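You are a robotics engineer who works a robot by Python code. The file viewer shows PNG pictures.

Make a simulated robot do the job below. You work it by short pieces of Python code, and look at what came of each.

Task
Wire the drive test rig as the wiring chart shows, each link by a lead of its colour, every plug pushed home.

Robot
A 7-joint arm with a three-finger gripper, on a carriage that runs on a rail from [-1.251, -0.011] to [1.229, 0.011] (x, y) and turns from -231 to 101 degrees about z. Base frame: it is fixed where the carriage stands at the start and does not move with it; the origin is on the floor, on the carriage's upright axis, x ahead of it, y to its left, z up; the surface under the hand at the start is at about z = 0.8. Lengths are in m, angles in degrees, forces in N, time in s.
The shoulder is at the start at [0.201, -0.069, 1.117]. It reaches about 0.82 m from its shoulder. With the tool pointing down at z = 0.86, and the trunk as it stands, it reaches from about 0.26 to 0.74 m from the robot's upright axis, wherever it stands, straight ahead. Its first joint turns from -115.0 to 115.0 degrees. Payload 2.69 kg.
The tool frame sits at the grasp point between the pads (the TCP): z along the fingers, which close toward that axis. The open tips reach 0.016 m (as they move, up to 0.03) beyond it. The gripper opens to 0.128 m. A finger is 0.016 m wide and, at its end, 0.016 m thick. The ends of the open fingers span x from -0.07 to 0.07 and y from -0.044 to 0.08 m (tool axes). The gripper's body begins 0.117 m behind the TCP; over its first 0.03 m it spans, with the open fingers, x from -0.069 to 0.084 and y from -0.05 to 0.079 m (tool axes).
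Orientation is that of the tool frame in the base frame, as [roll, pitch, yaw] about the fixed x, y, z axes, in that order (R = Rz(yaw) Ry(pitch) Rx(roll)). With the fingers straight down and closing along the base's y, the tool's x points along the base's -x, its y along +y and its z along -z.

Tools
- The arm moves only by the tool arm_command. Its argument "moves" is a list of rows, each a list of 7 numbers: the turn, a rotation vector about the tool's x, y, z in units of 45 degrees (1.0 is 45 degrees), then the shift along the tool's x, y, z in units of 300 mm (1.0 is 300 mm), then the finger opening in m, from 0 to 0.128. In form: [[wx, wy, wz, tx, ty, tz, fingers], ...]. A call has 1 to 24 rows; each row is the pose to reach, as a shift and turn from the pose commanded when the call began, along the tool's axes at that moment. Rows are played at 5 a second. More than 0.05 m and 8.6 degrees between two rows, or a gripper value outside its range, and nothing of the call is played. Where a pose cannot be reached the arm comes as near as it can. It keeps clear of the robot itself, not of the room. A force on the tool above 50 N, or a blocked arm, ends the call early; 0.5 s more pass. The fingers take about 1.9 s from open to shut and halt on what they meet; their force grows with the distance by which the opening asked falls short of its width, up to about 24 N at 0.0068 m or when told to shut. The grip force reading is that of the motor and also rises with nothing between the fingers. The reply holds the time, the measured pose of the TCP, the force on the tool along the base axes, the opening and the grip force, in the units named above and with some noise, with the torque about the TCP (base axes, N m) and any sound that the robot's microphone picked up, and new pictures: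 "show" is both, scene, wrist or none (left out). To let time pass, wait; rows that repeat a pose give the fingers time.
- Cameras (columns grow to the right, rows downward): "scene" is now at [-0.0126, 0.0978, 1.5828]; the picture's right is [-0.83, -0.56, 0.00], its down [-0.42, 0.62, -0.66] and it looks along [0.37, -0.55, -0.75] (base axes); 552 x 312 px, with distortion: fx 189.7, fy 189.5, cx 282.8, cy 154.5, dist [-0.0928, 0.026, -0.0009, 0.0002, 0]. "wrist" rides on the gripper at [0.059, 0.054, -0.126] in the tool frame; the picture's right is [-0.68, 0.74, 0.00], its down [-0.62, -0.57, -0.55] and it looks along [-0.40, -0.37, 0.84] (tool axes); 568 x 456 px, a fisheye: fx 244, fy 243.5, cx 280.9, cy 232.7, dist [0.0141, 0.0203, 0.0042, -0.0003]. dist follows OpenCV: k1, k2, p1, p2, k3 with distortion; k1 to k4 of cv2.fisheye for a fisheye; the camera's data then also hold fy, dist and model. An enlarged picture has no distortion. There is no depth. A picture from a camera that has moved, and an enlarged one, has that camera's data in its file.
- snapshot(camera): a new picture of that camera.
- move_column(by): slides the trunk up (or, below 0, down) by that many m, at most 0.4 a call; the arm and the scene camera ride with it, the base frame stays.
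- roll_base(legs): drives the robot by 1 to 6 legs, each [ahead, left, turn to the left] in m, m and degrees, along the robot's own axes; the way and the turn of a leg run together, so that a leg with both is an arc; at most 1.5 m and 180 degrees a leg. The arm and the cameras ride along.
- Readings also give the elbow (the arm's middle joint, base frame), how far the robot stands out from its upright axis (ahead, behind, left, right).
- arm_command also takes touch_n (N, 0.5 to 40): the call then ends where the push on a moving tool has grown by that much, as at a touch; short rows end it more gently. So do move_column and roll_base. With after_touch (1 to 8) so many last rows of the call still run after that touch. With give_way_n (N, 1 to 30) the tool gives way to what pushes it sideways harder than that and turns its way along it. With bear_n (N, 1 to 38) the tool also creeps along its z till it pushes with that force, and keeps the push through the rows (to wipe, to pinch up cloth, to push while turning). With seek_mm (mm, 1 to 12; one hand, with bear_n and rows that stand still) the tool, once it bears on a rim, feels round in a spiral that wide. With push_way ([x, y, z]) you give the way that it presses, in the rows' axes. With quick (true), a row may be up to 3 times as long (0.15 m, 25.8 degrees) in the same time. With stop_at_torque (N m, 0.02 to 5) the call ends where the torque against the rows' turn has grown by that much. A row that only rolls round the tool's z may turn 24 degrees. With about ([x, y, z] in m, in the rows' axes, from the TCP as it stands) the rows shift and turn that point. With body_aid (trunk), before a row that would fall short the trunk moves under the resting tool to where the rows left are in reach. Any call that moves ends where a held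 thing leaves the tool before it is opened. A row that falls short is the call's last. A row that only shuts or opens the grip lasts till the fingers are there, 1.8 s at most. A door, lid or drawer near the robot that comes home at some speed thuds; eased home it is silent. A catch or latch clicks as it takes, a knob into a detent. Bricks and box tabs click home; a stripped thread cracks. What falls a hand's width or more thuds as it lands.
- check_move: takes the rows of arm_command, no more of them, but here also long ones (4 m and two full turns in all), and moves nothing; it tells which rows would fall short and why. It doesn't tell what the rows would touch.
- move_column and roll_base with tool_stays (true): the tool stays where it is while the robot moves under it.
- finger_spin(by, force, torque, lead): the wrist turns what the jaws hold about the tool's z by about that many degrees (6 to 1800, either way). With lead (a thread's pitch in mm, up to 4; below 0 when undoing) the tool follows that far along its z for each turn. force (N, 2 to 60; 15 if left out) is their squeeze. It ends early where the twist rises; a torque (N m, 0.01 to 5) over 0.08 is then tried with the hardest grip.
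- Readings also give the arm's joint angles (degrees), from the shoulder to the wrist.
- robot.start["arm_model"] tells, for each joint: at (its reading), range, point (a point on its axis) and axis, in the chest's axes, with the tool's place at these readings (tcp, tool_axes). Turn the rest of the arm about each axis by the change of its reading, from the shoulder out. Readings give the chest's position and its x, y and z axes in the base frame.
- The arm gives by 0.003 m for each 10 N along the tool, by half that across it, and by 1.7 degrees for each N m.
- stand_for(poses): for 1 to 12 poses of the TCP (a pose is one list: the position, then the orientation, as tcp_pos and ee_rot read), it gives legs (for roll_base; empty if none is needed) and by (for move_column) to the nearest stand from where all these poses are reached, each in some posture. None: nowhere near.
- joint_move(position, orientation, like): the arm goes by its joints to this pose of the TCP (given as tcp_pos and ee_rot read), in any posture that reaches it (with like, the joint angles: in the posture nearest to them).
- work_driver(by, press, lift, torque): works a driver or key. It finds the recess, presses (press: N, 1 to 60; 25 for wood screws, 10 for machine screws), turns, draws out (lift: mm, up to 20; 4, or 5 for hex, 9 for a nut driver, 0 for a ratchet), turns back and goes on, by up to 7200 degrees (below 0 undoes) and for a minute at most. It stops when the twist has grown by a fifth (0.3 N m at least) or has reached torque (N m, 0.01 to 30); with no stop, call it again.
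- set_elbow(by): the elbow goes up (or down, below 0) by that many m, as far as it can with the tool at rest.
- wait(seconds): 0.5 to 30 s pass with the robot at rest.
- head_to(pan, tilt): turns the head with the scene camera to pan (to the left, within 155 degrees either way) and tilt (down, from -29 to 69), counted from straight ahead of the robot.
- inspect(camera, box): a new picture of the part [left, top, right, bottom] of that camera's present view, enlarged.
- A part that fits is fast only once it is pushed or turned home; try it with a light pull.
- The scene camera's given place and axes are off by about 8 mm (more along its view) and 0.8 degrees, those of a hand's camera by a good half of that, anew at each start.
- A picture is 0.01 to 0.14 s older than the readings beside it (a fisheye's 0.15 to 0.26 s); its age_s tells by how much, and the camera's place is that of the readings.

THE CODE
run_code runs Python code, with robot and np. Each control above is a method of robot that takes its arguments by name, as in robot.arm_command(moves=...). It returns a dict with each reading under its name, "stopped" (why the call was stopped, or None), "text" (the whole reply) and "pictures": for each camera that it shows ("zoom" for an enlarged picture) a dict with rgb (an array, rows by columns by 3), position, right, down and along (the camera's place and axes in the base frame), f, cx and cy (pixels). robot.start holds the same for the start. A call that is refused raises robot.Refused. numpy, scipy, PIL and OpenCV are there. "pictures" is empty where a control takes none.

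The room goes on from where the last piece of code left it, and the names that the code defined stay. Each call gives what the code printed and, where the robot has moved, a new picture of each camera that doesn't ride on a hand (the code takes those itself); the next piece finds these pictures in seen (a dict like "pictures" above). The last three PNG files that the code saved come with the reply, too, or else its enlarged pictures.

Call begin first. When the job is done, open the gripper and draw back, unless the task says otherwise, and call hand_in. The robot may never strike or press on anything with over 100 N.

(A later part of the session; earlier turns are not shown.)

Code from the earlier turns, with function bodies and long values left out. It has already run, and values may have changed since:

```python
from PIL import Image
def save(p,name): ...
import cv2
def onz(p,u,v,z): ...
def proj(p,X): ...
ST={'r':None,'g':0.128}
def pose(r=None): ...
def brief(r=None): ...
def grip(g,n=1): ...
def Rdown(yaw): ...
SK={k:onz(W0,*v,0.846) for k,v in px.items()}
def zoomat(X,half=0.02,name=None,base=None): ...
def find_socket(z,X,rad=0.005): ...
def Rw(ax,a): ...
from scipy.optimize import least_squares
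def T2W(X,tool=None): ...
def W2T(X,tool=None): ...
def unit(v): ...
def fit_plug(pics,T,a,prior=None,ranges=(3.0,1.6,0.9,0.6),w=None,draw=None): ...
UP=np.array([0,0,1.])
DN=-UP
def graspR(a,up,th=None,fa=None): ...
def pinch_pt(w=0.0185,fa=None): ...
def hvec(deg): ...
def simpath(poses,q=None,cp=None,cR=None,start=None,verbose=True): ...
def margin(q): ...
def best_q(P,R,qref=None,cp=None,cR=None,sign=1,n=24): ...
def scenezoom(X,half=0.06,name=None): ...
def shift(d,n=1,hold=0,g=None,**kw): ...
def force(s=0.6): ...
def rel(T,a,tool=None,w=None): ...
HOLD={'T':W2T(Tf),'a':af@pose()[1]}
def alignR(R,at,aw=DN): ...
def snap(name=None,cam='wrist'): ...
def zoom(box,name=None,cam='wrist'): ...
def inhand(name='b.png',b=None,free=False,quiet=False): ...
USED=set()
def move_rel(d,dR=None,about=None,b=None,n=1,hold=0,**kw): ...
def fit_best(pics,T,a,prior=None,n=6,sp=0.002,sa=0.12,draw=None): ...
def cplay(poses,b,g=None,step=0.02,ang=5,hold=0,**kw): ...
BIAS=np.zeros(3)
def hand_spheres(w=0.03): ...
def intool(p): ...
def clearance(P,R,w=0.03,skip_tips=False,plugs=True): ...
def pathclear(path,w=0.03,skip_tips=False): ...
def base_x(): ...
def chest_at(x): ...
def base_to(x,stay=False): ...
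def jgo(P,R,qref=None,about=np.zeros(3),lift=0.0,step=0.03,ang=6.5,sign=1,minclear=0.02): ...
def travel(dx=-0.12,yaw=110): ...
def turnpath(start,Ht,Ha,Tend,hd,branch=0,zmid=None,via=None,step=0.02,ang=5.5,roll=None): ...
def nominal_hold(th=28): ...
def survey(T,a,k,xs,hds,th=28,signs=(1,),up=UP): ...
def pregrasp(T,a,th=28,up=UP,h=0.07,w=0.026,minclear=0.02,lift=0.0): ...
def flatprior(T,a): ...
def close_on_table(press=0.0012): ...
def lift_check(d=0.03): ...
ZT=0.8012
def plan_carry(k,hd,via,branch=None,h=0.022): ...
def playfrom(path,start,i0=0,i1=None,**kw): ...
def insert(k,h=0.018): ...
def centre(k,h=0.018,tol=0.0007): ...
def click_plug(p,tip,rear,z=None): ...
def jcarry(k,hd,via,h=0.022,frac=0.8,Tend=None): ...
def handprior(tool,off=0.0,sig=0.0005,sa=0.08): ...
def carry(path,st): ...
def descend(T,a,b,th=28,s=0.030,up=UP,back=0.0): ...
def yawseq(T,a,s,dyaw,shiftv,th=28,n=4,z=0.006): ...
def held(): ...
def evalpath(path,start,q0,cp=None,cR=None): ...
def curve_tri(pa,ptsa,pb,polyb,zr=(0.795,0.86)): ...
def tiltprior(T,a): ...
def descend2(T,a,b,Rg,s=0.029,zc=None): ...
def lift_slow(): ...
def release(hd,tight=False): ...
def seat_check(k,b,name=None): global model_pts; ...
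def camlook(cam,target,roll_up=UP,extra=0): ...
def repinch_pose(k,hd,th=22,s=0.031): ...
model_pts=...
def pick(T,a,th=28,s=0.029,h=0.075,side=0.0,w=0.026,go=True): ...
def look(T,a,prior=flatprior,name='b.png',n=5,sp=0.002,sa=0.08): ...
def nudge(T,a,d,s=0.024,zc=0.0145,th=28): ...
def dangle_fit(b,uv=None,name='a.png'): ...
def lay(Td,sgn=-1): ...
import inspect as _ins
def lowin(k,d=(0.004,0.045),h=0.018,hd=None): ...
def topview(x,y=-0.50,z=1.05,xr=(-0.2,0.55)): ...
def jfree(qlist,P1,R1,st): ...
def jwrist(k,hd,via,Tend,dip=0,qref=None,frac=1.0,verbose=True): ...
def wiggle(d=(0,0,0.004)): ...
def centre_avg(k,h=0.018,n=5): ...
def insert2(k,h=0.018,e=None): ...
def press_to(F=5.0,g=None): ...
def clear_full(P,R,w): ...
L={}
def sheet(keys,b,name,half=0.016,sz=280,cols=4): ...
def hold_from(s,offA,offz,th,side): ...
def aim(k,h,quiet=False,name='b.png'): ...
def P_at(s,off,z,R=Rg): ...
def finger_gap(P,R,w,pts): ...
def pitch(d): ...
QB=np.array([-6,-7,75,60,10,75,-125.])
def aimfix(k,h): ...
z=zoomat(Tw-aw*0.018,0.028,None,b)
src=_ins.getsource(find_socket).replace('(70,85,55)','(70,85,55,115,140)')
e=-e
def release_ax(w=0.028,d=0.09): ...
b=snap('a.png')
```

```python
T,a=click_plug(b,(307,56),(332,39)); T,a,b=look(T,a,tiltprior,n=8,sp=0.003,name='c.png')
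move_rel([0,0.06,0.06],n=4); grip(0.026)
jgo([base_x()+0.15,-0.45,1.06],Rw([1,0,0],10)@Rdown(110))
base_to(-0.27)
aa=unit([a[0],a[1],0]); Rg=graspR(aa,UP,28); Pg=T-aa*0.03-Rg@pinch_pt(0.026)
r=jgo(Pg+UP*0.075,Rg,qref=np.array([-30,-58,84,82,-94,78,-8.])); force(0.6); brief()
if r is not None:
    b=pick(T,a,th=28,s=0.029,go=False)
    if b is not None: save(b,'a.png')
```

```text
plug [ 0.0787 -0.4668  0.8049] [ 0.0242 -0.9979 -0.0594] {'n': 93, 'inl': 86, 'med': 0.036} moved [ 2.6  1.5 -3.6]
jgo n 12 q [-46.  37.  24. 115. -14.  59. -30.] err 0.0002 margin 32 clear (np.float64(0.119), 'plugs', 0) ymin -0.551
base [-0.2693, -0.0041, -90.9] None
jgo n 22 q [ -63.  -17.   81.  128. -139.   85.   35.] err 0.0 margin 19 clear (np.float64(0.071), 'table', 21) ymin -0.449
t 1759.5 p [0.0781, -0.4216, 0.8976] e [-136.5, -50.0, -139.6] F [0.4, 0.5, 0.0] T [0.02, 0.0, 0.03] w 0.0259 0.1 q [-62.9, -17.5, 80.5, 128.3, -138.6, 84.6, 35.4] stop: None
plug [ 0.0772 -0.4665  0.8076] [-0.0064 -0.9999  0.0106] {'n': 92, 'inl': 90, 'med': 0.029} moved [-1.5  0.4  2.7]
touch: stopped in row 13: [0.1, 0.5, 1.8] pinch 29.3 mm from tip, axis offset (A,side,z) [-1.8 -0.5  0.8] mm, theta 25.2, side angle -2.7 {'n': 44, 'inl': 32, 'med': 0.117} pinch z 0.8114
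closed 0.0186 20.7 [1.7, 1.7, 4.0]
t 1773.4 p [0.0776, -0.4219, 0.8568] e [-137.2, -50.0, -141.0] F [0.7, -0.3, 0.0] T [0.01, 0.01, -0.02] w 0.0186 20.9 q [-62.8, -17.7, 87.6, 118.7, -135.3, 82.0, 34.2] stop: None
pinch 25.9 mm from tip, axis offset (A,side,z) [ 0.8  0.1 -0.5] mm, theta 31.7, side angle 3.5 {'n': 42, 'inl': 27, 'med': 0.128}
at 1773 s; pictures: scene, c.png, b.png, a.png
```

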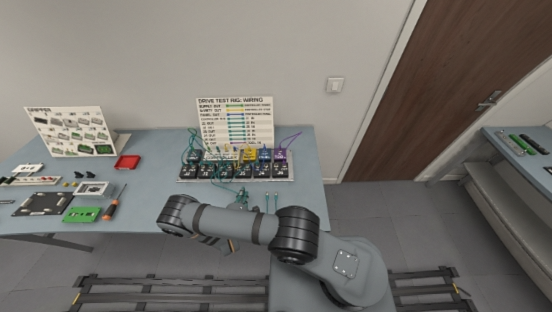

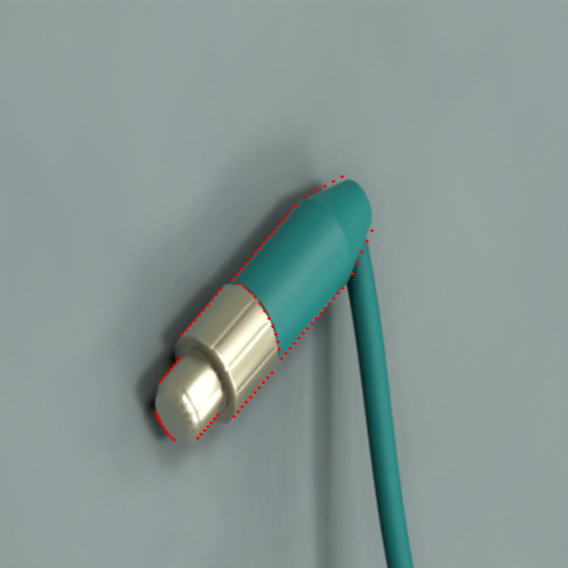

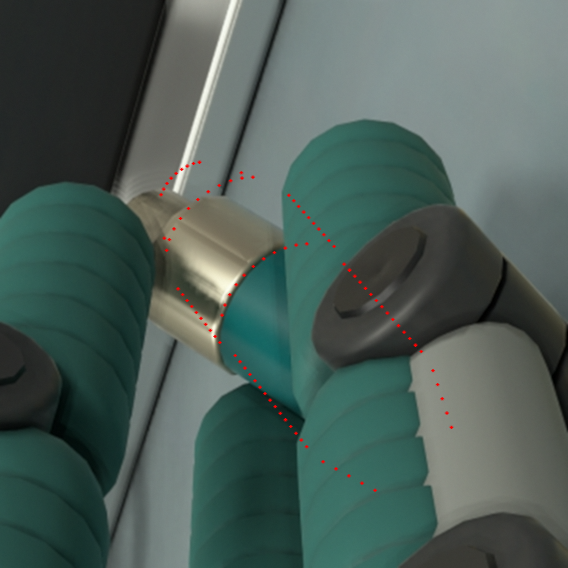

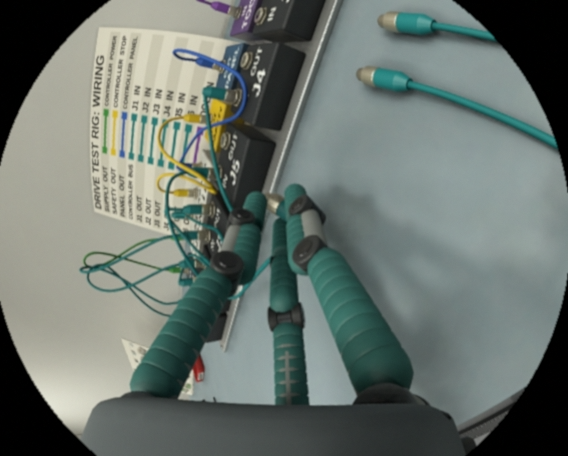

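```python
shift([0,0.01,0.012],n=2); force(0.5)
b=snap(); tool=b['tool']; z=zoomat(T2W(pinch_pt(),tool)+tool[1]@HOLD['a']*0.01,0.028,None,b); best=None
for th in (28,38,48):
  for sd in (-20,-10,0,10):
    Ht,Ha=hold_from(27,-1,0.6,th,sd)
    T_,a_,inf=fit_plug([z],T2W(Ht,tool),tool[1]@Ha,handprior(tool,sa=0.4))
    if best is None or (inf['inl'],-inf['med'])>(best[2]['inl'],-best[2]['med']): best=(T_,a_,inf)
T_,a_,inf=fit_plug([z],best[0],best[1],handprior(tool,sa=0.4),draw='b.png'); print(rel(T_,a_,tool),inf,a_)
scenezoom(T2W(pinch_pt(),tool),0.06,'c.png'); zoom([200,150,380,330],'a.png')
```

```text
pinch 26.8 mm from tip, axis offset (A,side,z) [ 0.  -0.1 -0. ] mm, theta 45.5, side angle -4.8 {'n': 41, 'inl': 40, 'med': 0.043} [ 0.0775 -0.9512  0.2985]
at 1775 s; pictures: scene, b.png, c.png, a.png
```

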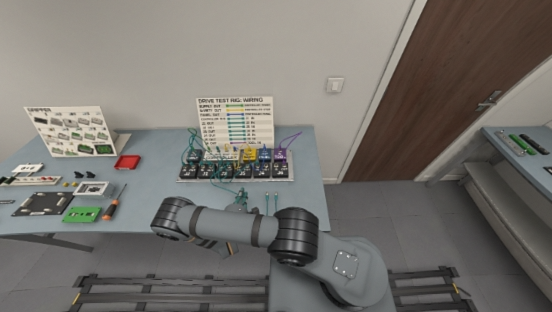

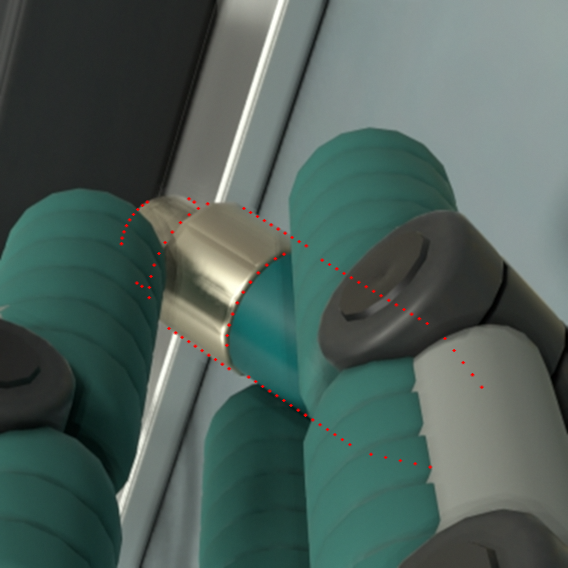

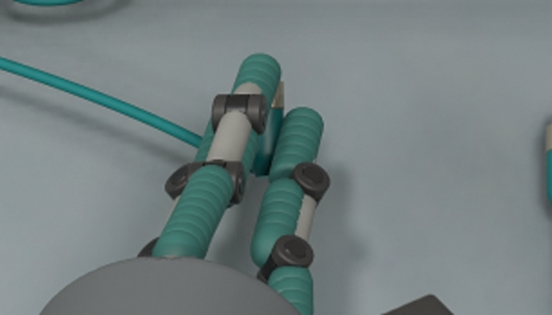

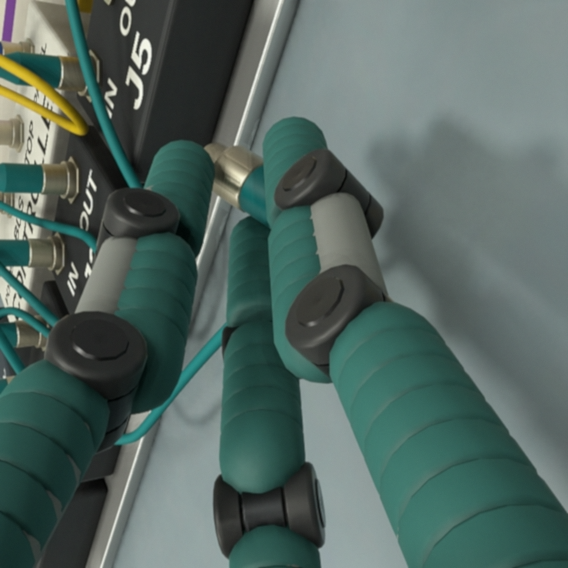

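```python
HOLD['T']=W2T(T_,tool); HOLD['a']=a_@tool[1]
Cp=np.array([0.085,-0.44,0.8105]); R1=graspR(hvec(-135),UP,30)
seq=[(Cp+UP*0.03-R1@pinch_pt(),R1),(Cp+UP*0.012-R1@pinch_pt(),R1)]
qs,w_=simpath(seq); print([clearance(P,R_,0.018,True) for P,R_ in seq])
cplay(seq,b,step=0.01,touch_n=5)
r=move_rel([0,0,-0.015],n=10,touch_n=3); print(r['stopped'] and 'touch'); print(press_to(4))
grip(0.025); w=0.025; f,_=force(0.6); print(f)
if f[2]>2: move_rel([0,0,0.0004*f[2]])
force(0.5)
b=snap('a.png'); Cc=T2W(pinch_pt(w),b['tool']); z=zoomat(Cc+hvec(-135)*0.008,0.03,None,b)
T0=np.array([Cc[0],Cc[1],ZT+0.0073])+hvec(-135)*0.027
T2,a2,inf=fit_best([z],T0,hvec(-135),tiltprior,n=12,sp=0.003,sa=0.15,draw='b.png'); print(T2,a2,rel(T2,a2,b['tool']),inf,Cc)
scenezoom(Cc,0.08,'c.png')
```

```text
[-73.   3.  91.  63. -81.  86. -19.] 0.0001
[-73.   2.  96.  58. -81.  87. -20.] 0.0001
[(np.float64(0.05412190837390177), 'table'), (np.float64(0.03612190837390175), 'table')]
touch
[-0.7 -0.8  2.9]
[0.  0.3 3.2]
[ 0.0684 -0.4578  0.8081] [-0.6901 -0.7236  0.0158] pinch 28.4 mm from tip, axis offset (A,side,z) [-1.1  0.1  0.7] mm, theta 31.1, side angle -1.3 {'n': 51, 'inl': 48, 'med': 0.014} [ 0.0881 -0.4373  0.8089]
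at 1784 s; pictures: scene, a.png, b.png, c.png
```

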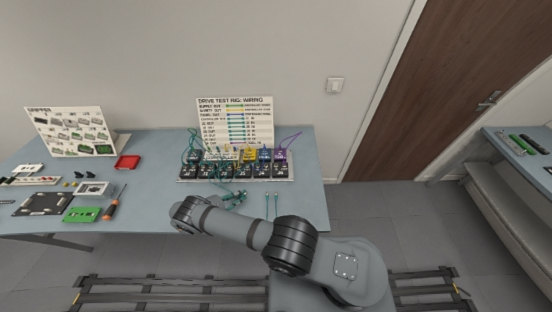

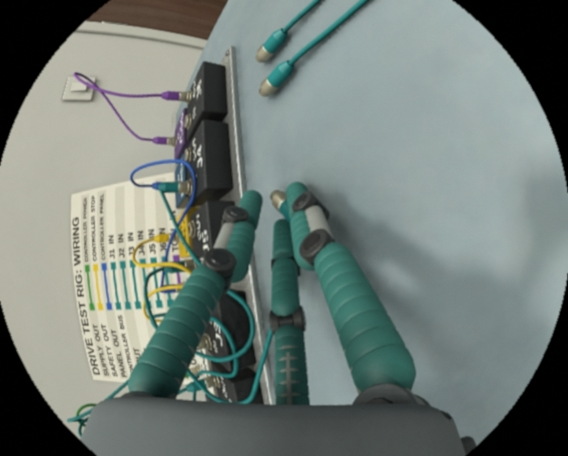

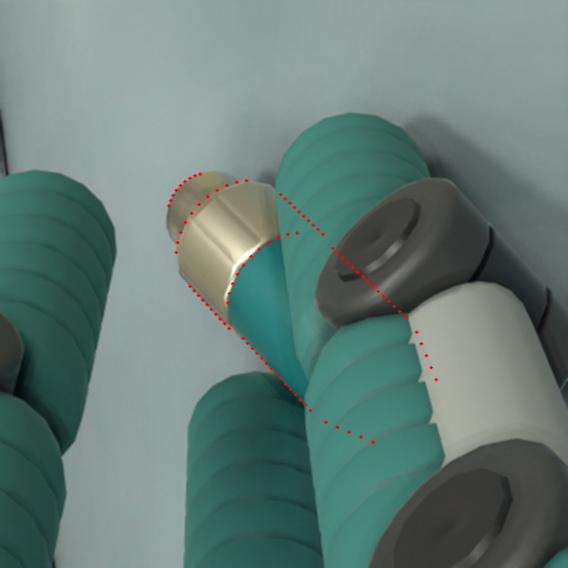

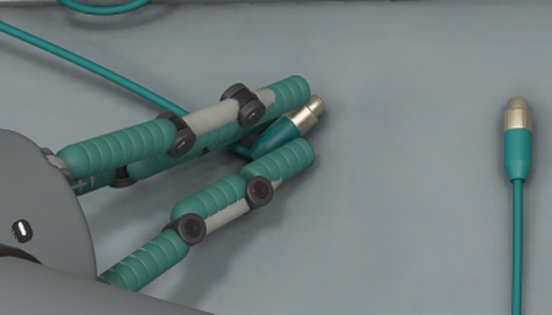

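```python
HOLD['T']=W2T(T2,b['tool']); HOLD['a']=a2@b['tool'][1]
close_on_table(0.001); b=lift_slow()
if b is not None:
    b=snap(); st=b['tool']
    for hd in (20,32):
        m,path=jwrist('J4OUT',hd,[[0.06,-0.465,0.89]],[0.0,-0.50,0.915],qref=QB)
```

```text
closed 0.0186 21.6 [-0.9, -0.4, 8.9]
t 1790.6 p [0.0964, -0.4272, 0.8549] e [-139.7, -48.5, 176.5] F [0.3, 0.3, -0.3] T [0.01, 0.03, -0.03] w 0.0186 21.8 q [-71.3, 0.1, 91.9, 63.0, -80.1, 86.0, -19.0] stop: None
pinch 27.9 mm from tip, axis offset (A,side,z) [-1.7 -0.1  1. ] mm, theta 30.6, side angle -2.5 {'n': 44, 'inl': 44, 'med': 0.017}
hd 20 dip 0 margin 45 n 20 clear (np.float64(0.034), 'table', 0) [ -40.   35.   51.  102.   26.   55. -124.]
  plug axis [[-0.7, -0.7, -0.1], [-0.8, -0.5, -0.4], [-0.7, -0.3, -0.7], [-0.5, -0.2, -0.8], [-0.3, 0.0, -1.0], [-0.0, 0.0, -1.0]]
hd 32 dip 0 margin 45 n 19 clear (np.float64(0.035), 'table', 0) [ -37.   29.   54.   94.   16.   63. -127.]
  plug axis [[-0.7, -0.7, -0.1], [-0.8, -0.5, -0.4], [-0.7, -0.4, -0.6], [-0.5, -0.2, -0.8], [-0.3, -0.0, -1.0], [-0.0, -0.0, -1.0]]
at 1791 s; pictures: scene, b.png
```

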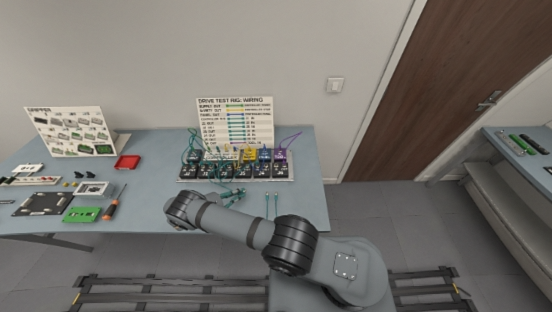

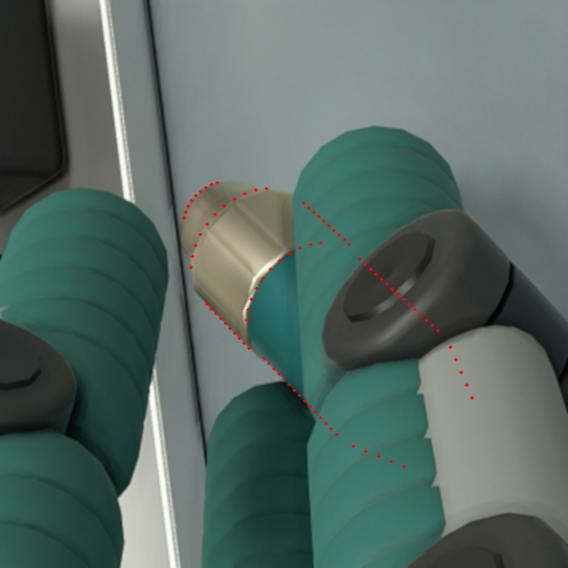

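```python
b=snap(); st=b['tool']
m,path=jwrist('J4OUT',30,[[0.06,-0.465,0.89]],[0.0,-0.50,0.915],qref=QB)
if m>12 and carry(path,st):
    base_to(-0.23,stay=True)
    b=snap(); T,a,inf=inhand('b.png',b)
    R=alignR(graspR(DN,-hvec(30)),HOLD['a']); X=SK['J4OUT']
    seq=[(X+[-0.012,0.02,0.06]-R@HOLD['T'],R),(X+[-0.012,0,0.05]-R@HOLD['T'],R)]
    qs,w_=simpath(seq); print([clearance(P,R_,0.018) for P,R_ in seq])
    cplay(seq,b,step=0.01,touch_n=4); force(0.6); brief()
    b=snap('a.png'); scenezoom([0.0,-0.57,0.88],0.16,'c.png')
```

```text
hd 30 dip 0 margin 46 n 19 clear (np.float64(0.035), 'table', 0) [ -37.   30.   53.   95.   18.   61. -126.]
  plug axis [[-0.7, -0.7, -0.1], [-0.8, -0.5, -0.4], [-0.7, -0.4, -0.6], [-0.5, -0.2, -0.8], [-0.3, -0.0, -1.0], [0.0, -0.0, -1.0]]
t 1795.9 p [-0.0179, -0.511, 0.9614] e [161.4, 24.7, 175.1] F [-0.7, 0.1, 0.1] T [0.04, -0.02, 0.04] w 0.0186 22.0 q [-38.4, 31.6, 53.4, 94.4, 17.2, 62.3, -126.1] stop: None
base [-0.2311, 0.0005, -91.1] None
pinch 27.8 mm from tip, axis offset (A,side,z) [-1.7 -0.1  1.1] mm, theta 31.3, side angle -2.3 {'n': 41, 'inl': 41, 'med': 0.013}
[ -24.   23.   63.   73.    6.   78. -128.] 0.0
[ -21.   20.   68.   64.    4.   82. -127.] 0.0
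[(np.float64(0.057872040105399626), 'plugs'), (np.float64(0.05114346404213818), 'plugs')]
t 1803.6 p [-0.0534, -0.6048, 0.9399] e [161.0, 25.7, 175.0] F [-0.3, 0.1, -0.8] T [0.02, 0.02, 0.0] w 0.0186 21.5 q [-20.5, 19.0, 68.5, 64.0, 4.9, 81.2, -127.5] stop: None
at 1804 s; pictures: scene, b.png, a.png, c.png
```

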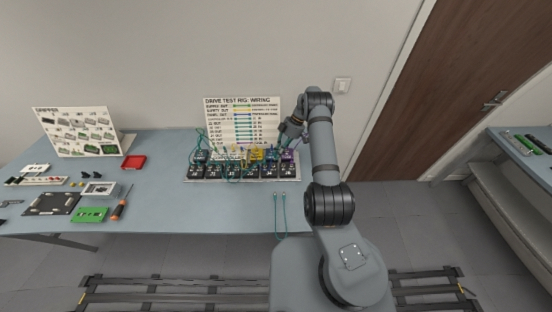

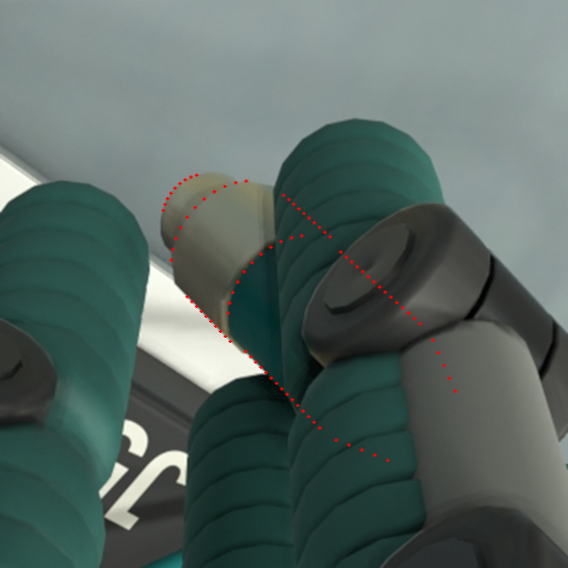

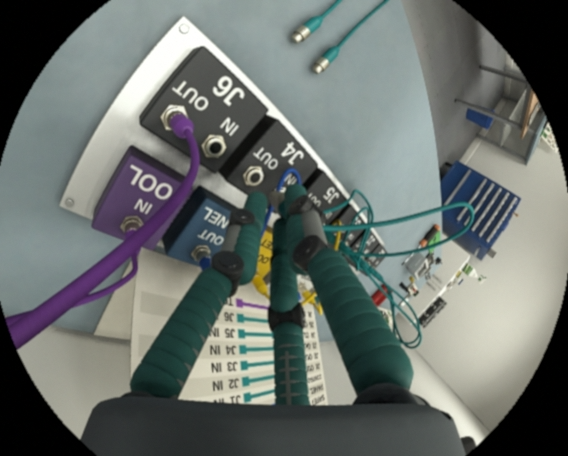

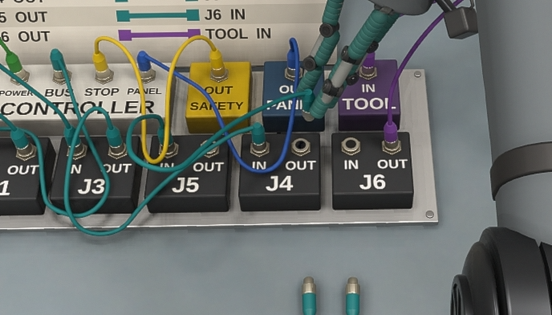

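```python
T,a,inf=inhand(None,b,quiet=True) if False else (None,None,None)
seq=[(X+[-0.009,0,0.019]-R@HOLD['T'],R),(X+[0,0,0.018]-R@HOLD['T'],R)]
cplay(seq,b,step=0.005,touch_n=4); force(0.6); brief()
e=centre('J4OUT',tol=0.0008); print(e); save(ST['b'],'a.png')
```

```text
t 1806.4 p [-0.0429, -0.6054, 0.9093] e [161.0, 25.7, 175.1] F [0.6, 0.2, -1.0] T [0.01, -0.01, -0.01] w 0.0186 21.5 q [-20.5, 17.7, 73.5, 60.8, 6.7, 78.7, -126.6] stop: None
pinch 27.7 mm from tip, axis offset (A,side,z) [-1.6 -0.   1. ] mm, theta 31.4, side angle -2.2 {'n': 39, 'inl': 39, 'med': 0.013}
reg ['J4OUT', 'J6IN'] d [-0.42 -1.04 -0.16] res 0.8
tip error mm [-0.03  0.28  0.43] tilt [-0.  -0.1] {'n': 39, 'inl': 39, 'med': 0.013}
[-0.      0.0003  0.0004]
at 1806 s; pictures: scene, b.png, a.png
```

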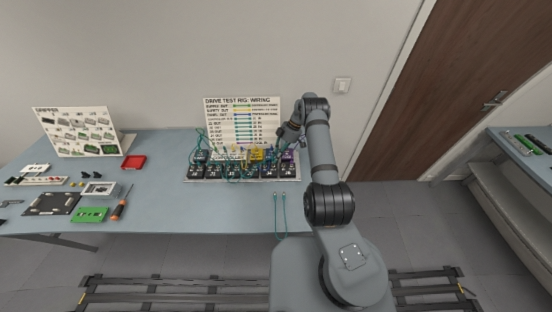

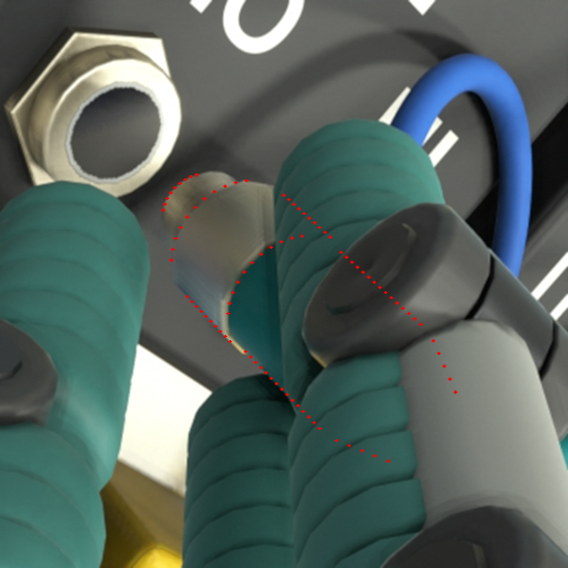

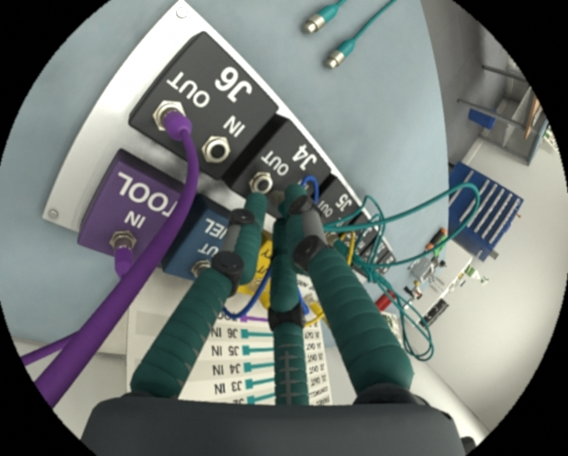

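```python
if insert2('J4OUT',e=e):
    release_ax(); move_rel([0.03,0.07,0.05],n=5); force(0.5)
    b=topview(0.02,-0.47,1.07,xr=(-0.3,0.45)); zoomat([0.03,-0.58,0.86],0.15,'c.png',b)
```

```text
touch stopped in row 11: [0.2, 0.5, 0.7]
push [0.6, 0.0, 11.5] [0.15, -0.23, -0.03] [] 
   10 [0.63, -0.17, 8.86] [0.1, -0.19, 0.02] 0.0179 ['heard: snap']
   12 [0.92, 0.09, 12.49] [0.1, -0.22, 0.02] 0.0179 []
   14 [-0.26, 0.56, 16.68] [0.16, -0.29, 0.01] 0.0183 []
unloaded [0.2 0.4 0.1]
pull [1.54, 1.66, -4.93]
press again [-0.62, 0.57, 8.31] []
unloaded [0.5 0.  0. ]
None [-0.3, -0.4, 0.6]
None [0.4, -0.7, 0.0]
t 1827.8 p [-0.0713, -0.6237, 0.9681] e [160.9, 25.4, 174.9] F [-0.1, 0.0, -0.3] T [-0.04, 0.0, 0.01] w 0.0282 0.2 q [-14.8, 13.4, 68.1, 57.1, 0.3, 89.5, -126.9] stop: None
jgo n 9 q [-41.  19.  40.  86. -18.  90. -51.] err 0.0 margin 50 clear (np.float64(0.084), 'plugs', 0) ymin -0.546
t 1834.2 p [0.02, -0.4701, 1.0697] e [164.9, -15.9, 134.1] F [0.7, -0.4, 0.9] T [-0.01, 0.02, -0.02] w 0.1281 0.0 q [-43.3, 22.0, 39.9, 85.4, -18.6, 89.8, -51.5] stop: None
at 1834 s; pictures: scene, b.png, a.png, c.png
```

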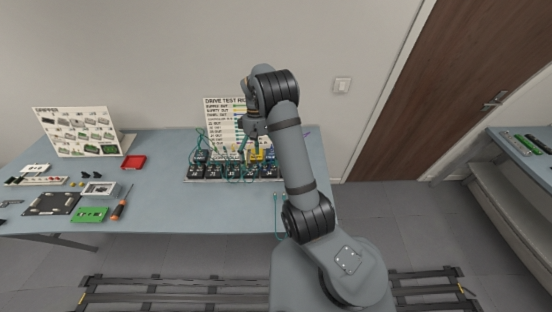

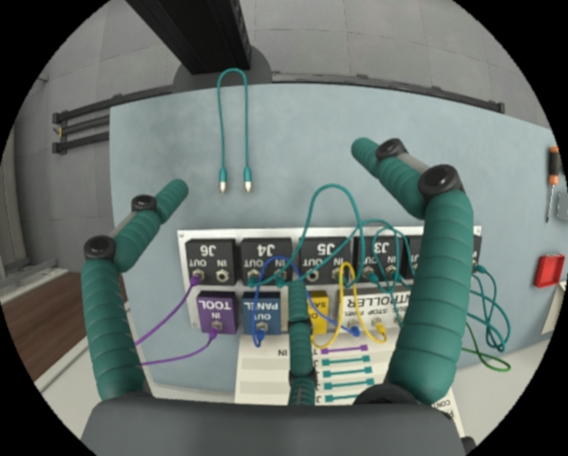

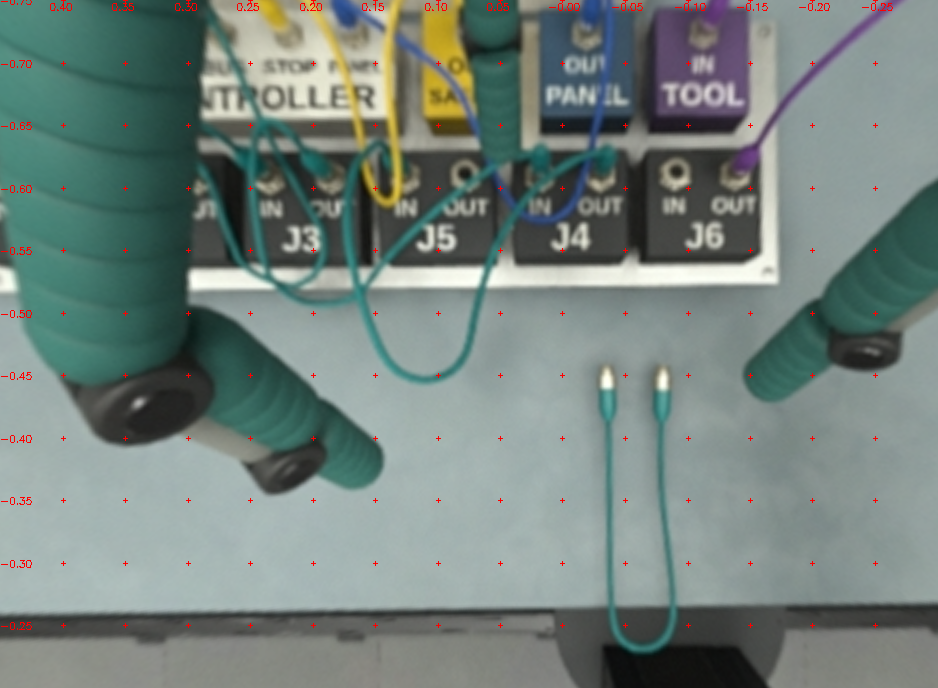

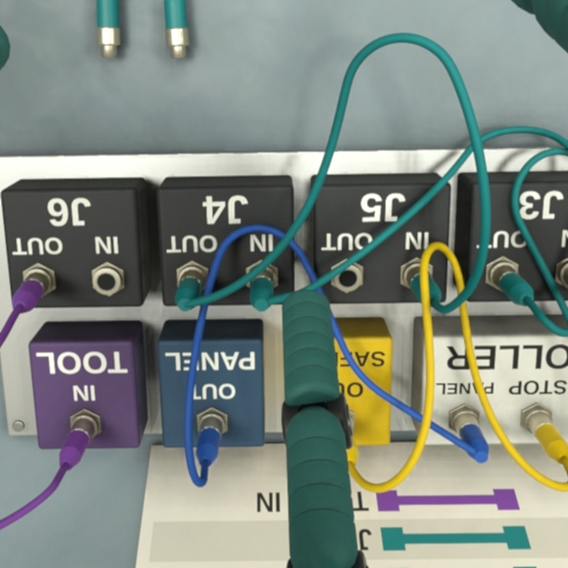

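```python
for nm,tip,rear in (('6a',(249,192),(248,168)),('6b',(223,192),(223,168))):
    T,a=click_plug(b,tip,rear); T,a,_=look(T,a,flatprior,name=None,n=5,sp=0.002); L[nm]=(T,a)
Ht,Ha=nominal_hold(29)
def plugclear(P,R,w):
    S=hand_spheres(w); C_=S[:,:3]@R.T+P; out={}
    for k in USED:
        d=C_-SK[k]; dz=np.maximum(d[:,2]-0.036,0); dr=np.maximum(np.hypot(d[:,0],d[:,1])-0.007,0); out[k]=(np.hypot(dz,dr)-S[:,3]).min()
    k=min(out,key=out.get); return k,round(out[k]*1e3,1)
for k in ('J6IN','J5OUT'):
  for hd in (20,32,45,55,125,140,155):
    R=graspR(DN,-hvec(hd),29); P=SK[k]-[0,0,0.008]-R@Ht; out=[]
    for dx in (-0.22,-0.12,0.12,0.22):
        cp,cR=chest_at(SK[k][0]+dx); q=best_q(P,R,qref=np.array([0,10,70,60,0,80,-130. if hd<90 else 130.]),cp=cp,cR=cR,n=6)
        out.append((dx,None if q is None else (round(q[6]),round(margin(q)))))
    print(k,hd,plugclear(P,R,0.0185),plugclear(P,R,0.027),out)
```

```text
plug [-0.0335 -0.4595  0.8078] [ 0.0384 -0.9993  0.0043] {'n': 94, 'inl': 94, 'med': 0.029} moved [-0.8 -0.3 -0.7]
plug [-0.0789 -0.4585  0.8069] [-0.0303 -0.9995 -0.012 ] {'n': 105, 'inl': 103, 'med': 0.03} moved [-0.5 -0.6 -1.6]
J6IN 20 ('J6OUT', np.float64(-3.5)) ('J6OUT', np.float64(-3.1)) [(-0.22, (-118, 44)), (-0.12, (-126, 46)), (0.12, (-142, 30)), (0.22, None)]
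J6IN 32 ('J6OUT', np.float64(5.1)) ('J6OUT', np.float64(5.9)) [(-0.22, (-123, 49)), (-0.12, (-133, 39)), (0.12, (-150, 22)), (0.22, None)]
J6IN 45 ('J6OUT', np.float64(9.4)) ('J6OUT', np.float64(10.1)) [(-0.22, (-131, 41)), (-0.12, (-139, 33)), (0.12, None), (0.22, None)]
J6IN 55 ('J6OUT', np.float64(8.9)) ('J6OUT', np.float64(8.6)) [(-0.22, (-142, 19)), (-0.12, (-147, 25)), (0.12, None), (0.22, None)]
J6IN 125 ('J4OUT', np.float64(17.0)) ('J6OUT', np.float64(13.3)) [(-0.22, None), (-0.12, None), (0.12, (147, 25)), (0.22, None)]
J6IN 140 ('J4OUT', np.float64(17.2)) ('J6OUT', np.float64(17.4)) [(-0.22, None), (-0.12, None), (0.12, (148, 24)), (0.22, (141, 31))]
J6IN 155 ('J4OUT', np.float64(6.5)) ('J4OUT', np.float64(5.7)) [(-0.22, None), (-0.12, (148, 24)), (0.12, (146, 26)), (0.22, (146, 26))]
J5OUT 20 ('J4IN', np.float64(2.3)) ('J4IN', np.float64(0.8)) [(-0.22, (-118, 43)), (-0.12, (-126, 46)), (0.12, (-142, 30)), (0.22, None)]
J5OUT 32 ('J4IN', np.float64(10.4)) ('J4IN', np.float64(10.1)) [(-0.22, (-123, 49)), (-0.12, (-133, 39)), (0.12, (-150, 22)), (0.22, None)]
J5OUT 45 ('J4IN', np.float64(17.5)) ('J5IN', np.float64(16.5)) [(-0.22, (-131, 41)), (-0.12, (-139, 33)), (0.12, None), (0.22, None)]
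J5OUT 55 ('J4IN', np.float64(17.0)) ('J5IN', np.float64(13.8)) [(-0.22, (-141, 21)), (-0.12, (-147, 25)), (0.12, None), (0.22, None)]
J5OUT 125 ('J5IN', np.float64(9.3)) ('J5IN', np.float64(8.9)) [(-0.22, None), (-0.12, None), (0.12, (147, 25)), (0.22, None)]
J5OUT 140 ('J5IN', np.float64(10.3)) ('J5IN', np.float64(11.2)) [(-0.22, None), (-0.12, None), (0.12, (148, 24)), (0.22, (141, 31))]
J5OUT 155 ('J5IN', np.float64(1.0)) ('J5IN', np.float64(1.6)) [(-0.22, None), (-0.12, (148, 24)), (0.12, (146, 26)), (0.22, (146, 26))]
at 1834 s; pictures: 2977_zoom.png, 2979_zoom.png
```

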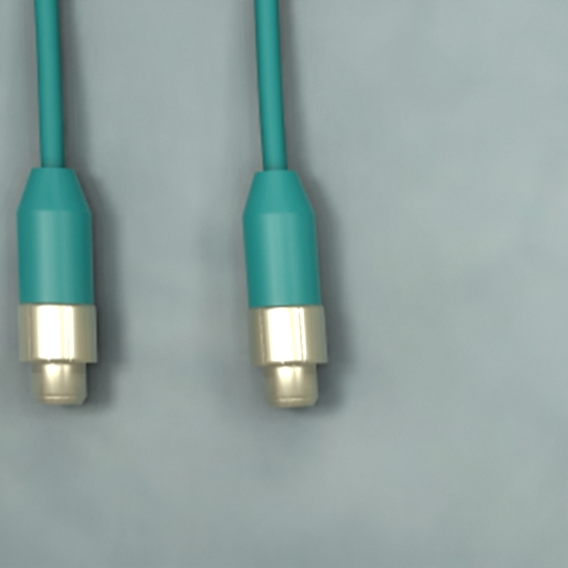

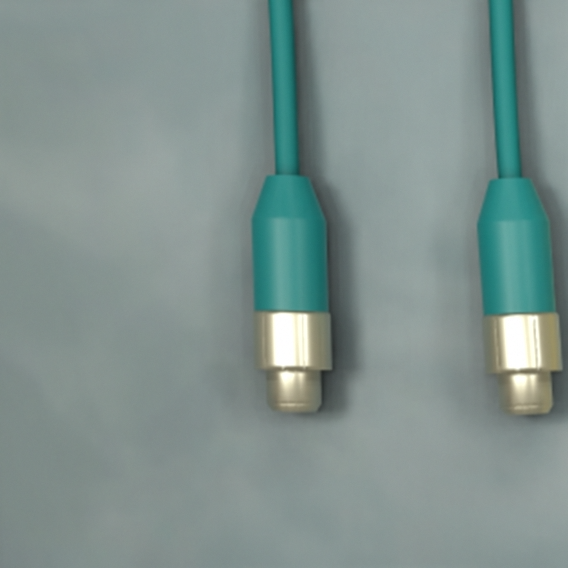

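```python
grip(0.026)
jgo([base_x()+0.2,-0.45,1.06],Rw([1,0,0],10)@Rdown(110))
base_to(-0.385)
T,a=L['6a']; T=T.copy(); T[2]=ZT+0.0073; aa=unit([a[0],a[1],0])
Rg=graspR(aa,UP,28); Pg=T-aa*0.03-Rg@pinch_pt(0.026)
r=jgo(Pg+UP*0.075,Rg,qref=np.array([-30,-58,84,82,-94,78,-8.])); force(0.6); brief()
if r is not None:
    b=snap(); sheet(['J6OUT','J4OUT','J4IN','J5IN','TOOL','PANEL','SAFETY','CPANEL'],b,'c.png')
    b=pick(T,aa,th=28,s=0.029,go=False)
    if b is not None:
        b=snap(); st=b['tool']
        m,path=jwrist('J6IN',42,[[-0.04,-0.45,0.895]],[-0.06,-0.48,0.91],qref=QB)
```

```text
jgo n 4 q [-53.  39.  27. 109. -14.  63. -26.] err 0.0 margin 38 clear (np.float64(0.181), 'plugs', 0) ymin -0.465
base [-0.3887, -0.002, -91.4] None
jgo n 22 q [ -65.  -16.   80.  129. -139.   85.   36.] err 0.0 margin 18 clear (np.float64(0.075), 'table', 21) ymin -0.449
t 1844.6 p [-0.036, -0.4116, 0.9006] e [-136.4, -49.8, -138.8] F [0.0, 0.5, -0.6] T [-0.03, -0.03, -0.02] w 0.0263 0.0 q [-65.3, -16.3, 80.1, 129.8, -138.9, 85.0, 36.6] stop: None
plug [-0.0334 -0.456   0.8082] [ 0.0476 -0.9988  0.0083] {'n': 95, 'inl': 94, 'med': 0.035} moved [ 0.1  3.5 -0.3]
touch: stopped in row 13: [-0.2, -0.2, 1.3] pinch 30.4 mm from tip, axis offset (A,side,z) [-2.7 -1.5  1.5] mm, theta 29.0, side angle 0.5 {'n': 52, 'inl': 50, 'med': 0.019} pinch z 0.8108
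closed 0.0185 18.2 [1.3, -0.7, 3.1]
t 1856.1 p [-0.0362, -0.4115, 0.8564] e [-136.9, -49.8, -138.1] F [0.4, 0.2, -0.3] T [0.02, -0.01, 0.02] w 0.0185 18.3 q [-64.1, -18.1, 88.8, 120.7, -138.4, 84.3, 36.4] stop: None
pinch 29.1 mm from tip, axis offset (A,side,z) [-1.4 -0.1  0.7] mm, theta 28.8, side angle 0.2 {'n': 47, 'inl': 47, 'med': 0.017}
hd 42 dip 0 margin 31 n 26 clear (np.float64(0.031), 'table', 0) [ -39.   22.   54.   92.   18.   61. -127.]
  plug axis [[0.0, -1.0, 0.1], [-0.3, -0.9, 0.0], [-0.6, -0.7, -0.3], [-0.6, -0.4, -0.7], [-0.3, -0.1, -0.9], [0.0, 0.0, -1.0]]
at 1856 s; pictures: scene, c.png, b.png
```

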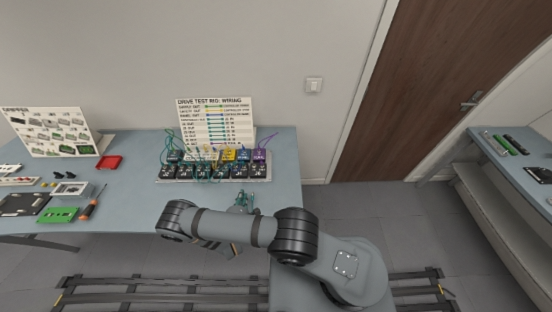

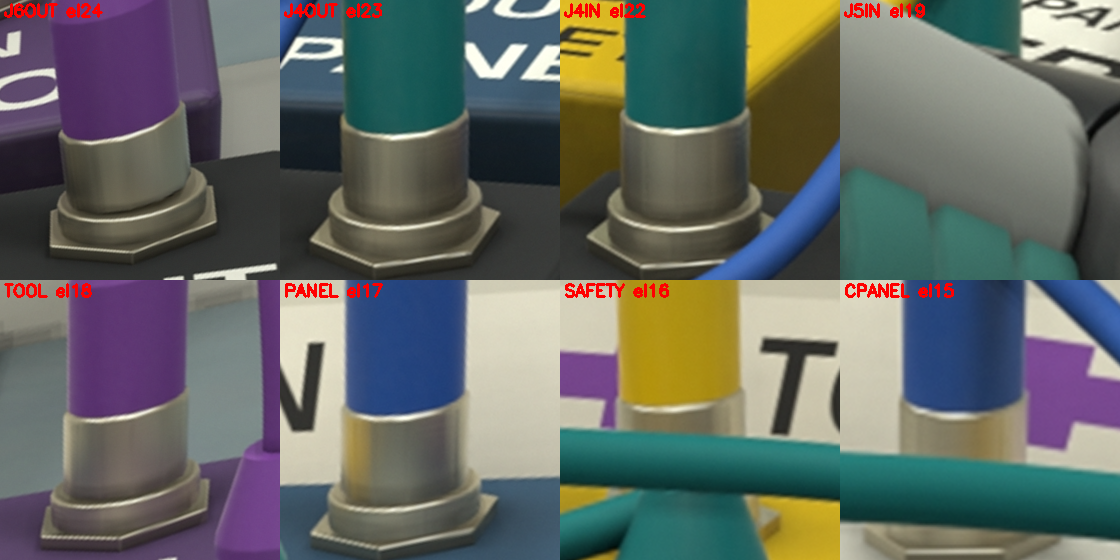

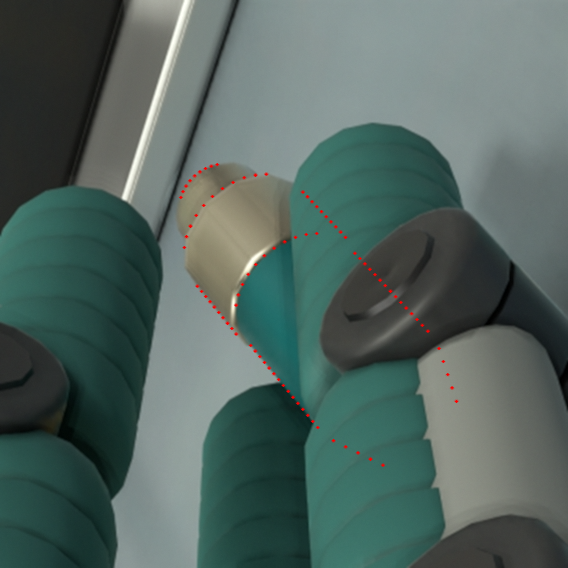

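```python
if m>12 and carry(path,st):
    base_to(-0.275,stay=True)
    b=snap(); T,a,inf=inhand('b.png',b)
    R=alignR(graspR(DN,-hvec(45)),HOLD['a']); X=SK['J6IN']
    seq=[(X+[0.005,0.03,0.06]-R@HOLD['T'],R),(X+[0.003,0,0.05]-R@HOLD['T'],R),(X+[0,0,0.018]-R@HOLD['T'],R)]
    qs,w_=simpath(seq); print([plugclear(P,R_,0.018) for P,R_ in seq])
    cplay(seq,b,step=0.008,touch_n=4); force(0.6); brief()
    b=snap('a.png'); scenezoom([-0.06,-0.55,0.86],0.18,'c.png')
```

```text
t 1863.0 p [-0.073, -0.4926, 0.9595] e [164.5, 24.6, -171.2] F [0.1, 0.6, 0.2] T [0.0, 0.03, 0.02] w 0.0185 18.7 q [-36.8, 18.3, 53.9, 92.3, 17.2, 60.8, -126.2] stop: None
base [-0.277, -0.0037, -90.9] None
pinch 29.1 mm from tip, axis offset (A,side,z) [-1.3 -0.   0.8] mm, theta 29.8, side angle 0.0 {'n': 44, 'inl': 44, 'med': 0.012}
[ -20.   15.   64.   69.    0.   82. -137.] 0.0001
[ -16.   10.   72.   53.   -4.   91. -137.] 0.0001
[ -16.   10.   77.   50.   -3.   89. -137.] 0.0001
[('J6OUT', np.float64(40.5)), ('J6OUT', np.float64(32.2)), ('J6OUT', np.float64(16.0))]
t 1874.0 p [-0.0932, -0.6104, 0.9104] e [164.1, 25.5, -168.9] F [0.0, -0.5, -0.3] T [-0.01, 0.01, 0.0] w 0.0185 18.4 q [-14.8, 8.5, 77.2, 49.6, -2.6, 88.7, -136.1] stop: None
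at 1874 s; pictures: scene, b.png, a.png, c.png
```

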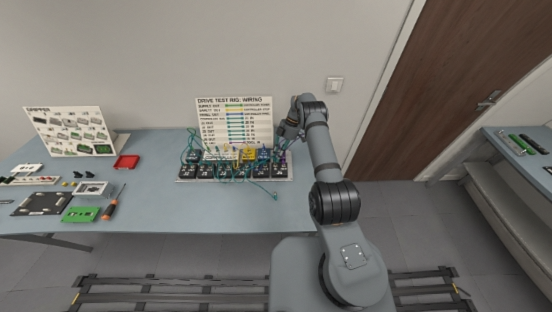

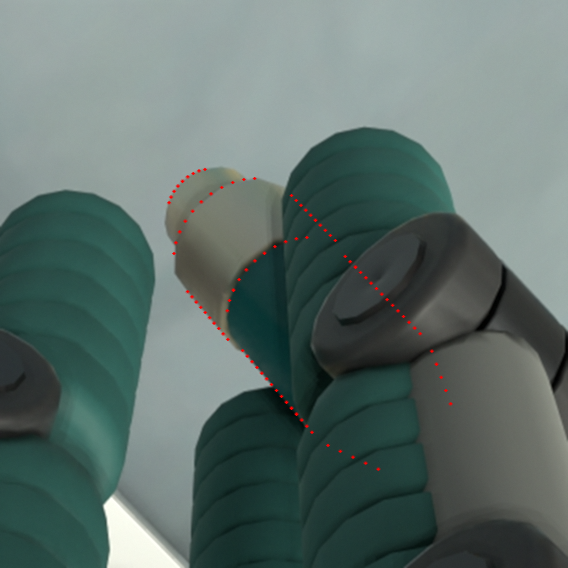

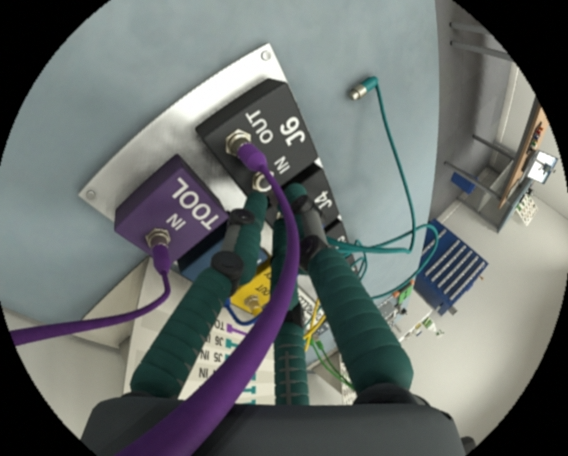

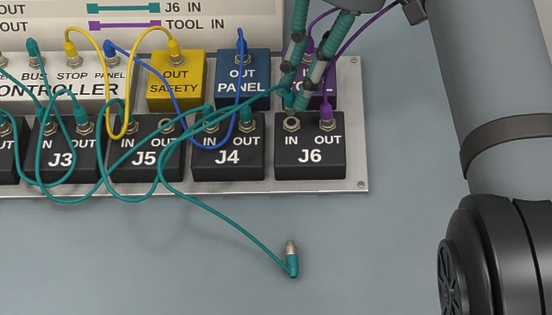

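```python
z=zoomat(X+[0,0,0.012],0.035,'a.png',b); scenezoom([-0.14,-0.62,0.95],0.12,'c.png')
```

```text
at 1874 s; pictures: a.png, c.png
```

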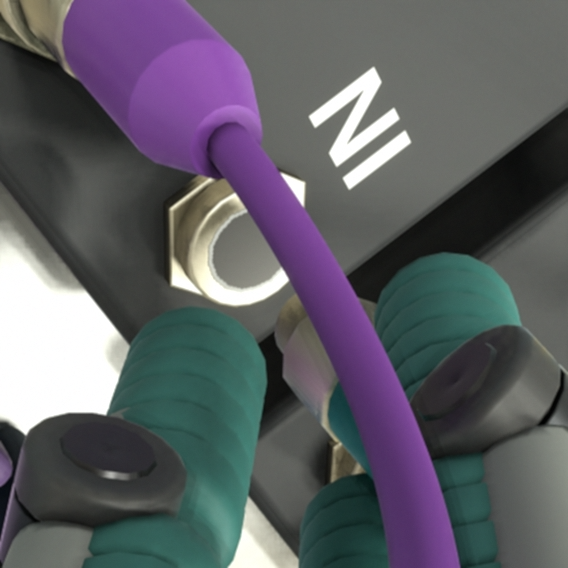

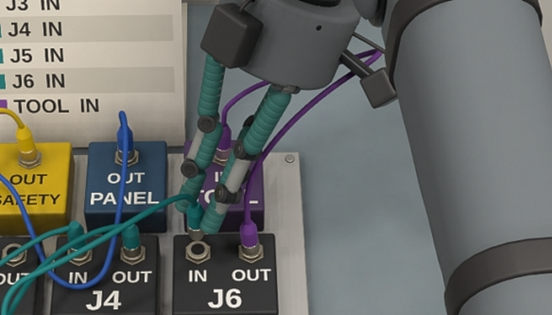

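```python
from scipy.ndimage import map_coordinates
def arc_socket(k,b,name='a.png',X0=None):
    X0=SK[k].copy() if X0 is None else X0.copy(); z=zoomat(SK[k],0.015,None,b); im=z['rgb'].astype(float)
    for it in range(3):
        pts=[]
        for t in np.radians(np.arange(0,360,5)):
            rr=np.linspace(0.003,0.0072,85); Pw=X0+rr[:,None]*np.array([np.cos(t),np.sin(t),0]); q=proj(z,Pw)
            c=np.stack([map_coordinates(im[...,i],[q[:,1],q[:,0]],order=1) for i in range(3)],1)
            if np.abs(c[:,2]-c[:,1]).max()>45 or (c[:,1]-c[:,0]).max()>25: continue
            g=np.convolve(c.max(1),np.ones(3)/3,'same'); inner=np.median(g[2:12]); d=g-inner
            j=np.argmax(d[2:]>35)+2
            if d[j]<=35 or np.abs(d[2:max(3,j-5)]).max()>25: continue
            pts.append(Pw[j,:2])
        pts=np.array(pts)
        s=least_squares(lambda x:np.r_[(np.linalg.norm(pts-x[:2],axis=1)-x[2])/0.0001,(x[2]-0.0050)/0.00005],[*X0[:2],0.005],loss='soft_l1',x_scale=1e-3)
        X0[:2]=s.x[:2]
    o=z['rgb'].copy()
    for u,v in proj(z,np.c_[pts,np.full(len(pts),X0[2])]): cv2.circle(o,(int(u),int(v)),2,(255,0,0),-1)
    u,v=proj(z,X0)[0]; cv2.drawMarker(o,(int(u),int(v)),(0,255,0)); Image.fromarray(o).save(name)
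    print('arc n',len(pts),'r',round(s.x[2]*1e3,2),'d',np.round((X0-SK[k])*1e3,2),'rms',round(np.std(np.linalg.norm(pts-s.x[:2],axis=1))*1e3,3)); return X0
def aimarc(k,h=0.018):
    b=snap(); T=T2W(HOLD['T'],b['tool'])+b['tool'][1]@BIAS; a=b['tool'][1]@HOLD['a']; Xs=arc_socket(k,b)
    e=Xs+[0,0,h]-T; print('tip error mm',np.round(-e*1e3,2),'tilt',np.round(np.degrees(a[:2]),1)); return e,b
def drawhold(b,name='b.png'):
    tool=b['tool']; Tw=T2W(HOLD['T'],tool); aw=tool[1]@HOLD['a']; z=zoomat(Tw-aw*0.018,0.028,None,b)
    im=z['rgb'].copy(); mp=model_pts(Tw,aw,z['position']); mp=mp[0] if isinstance(mp,tuple) else mp
    for u,v in proj(z,np.array(mp)[:,:3]): cv2.circle(im,(int(u),int(v)),1,(255,0,0),-1)
    Image.fromarray(im).save(name)
for i in range(4):
    e,b=aimarc('J6IN')
    if np.linalg.norm(e[:2])<0.0008 and abs(e[2])<0.0025: break
    move_rel(e,n=2); force(0.5)
e=-e; drawhold(b)
```

```text
arc n 45 r 5.75 d [-0.12  0.83  0.  ] rms 0.044
tip error mm [-0.47 -0.71 -0.37] tilt [-0.2 -0. ]
arc n 45 r 5.76 d [-0.19  0.83  0.  ] rms 0.048
tip error mm [-0.51 -0.73 -0.37] tilt [-0.2 -0. ]
arc n 43 r 5.72 d [-0.61 -0.3   0.  ] rms 0.05
tip error mm [ 0.7   0.67 -0.78] tilt [-0.1 -0. ]
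arc n 44 r 5.74 d [0.33 0.81 0.  ] rms 0.046
tip error mm [ 0.14 -0.7   0.96] tilt [-0.1 -0.1]
at 1878 s; pictures: scene, a.png, b.png
```

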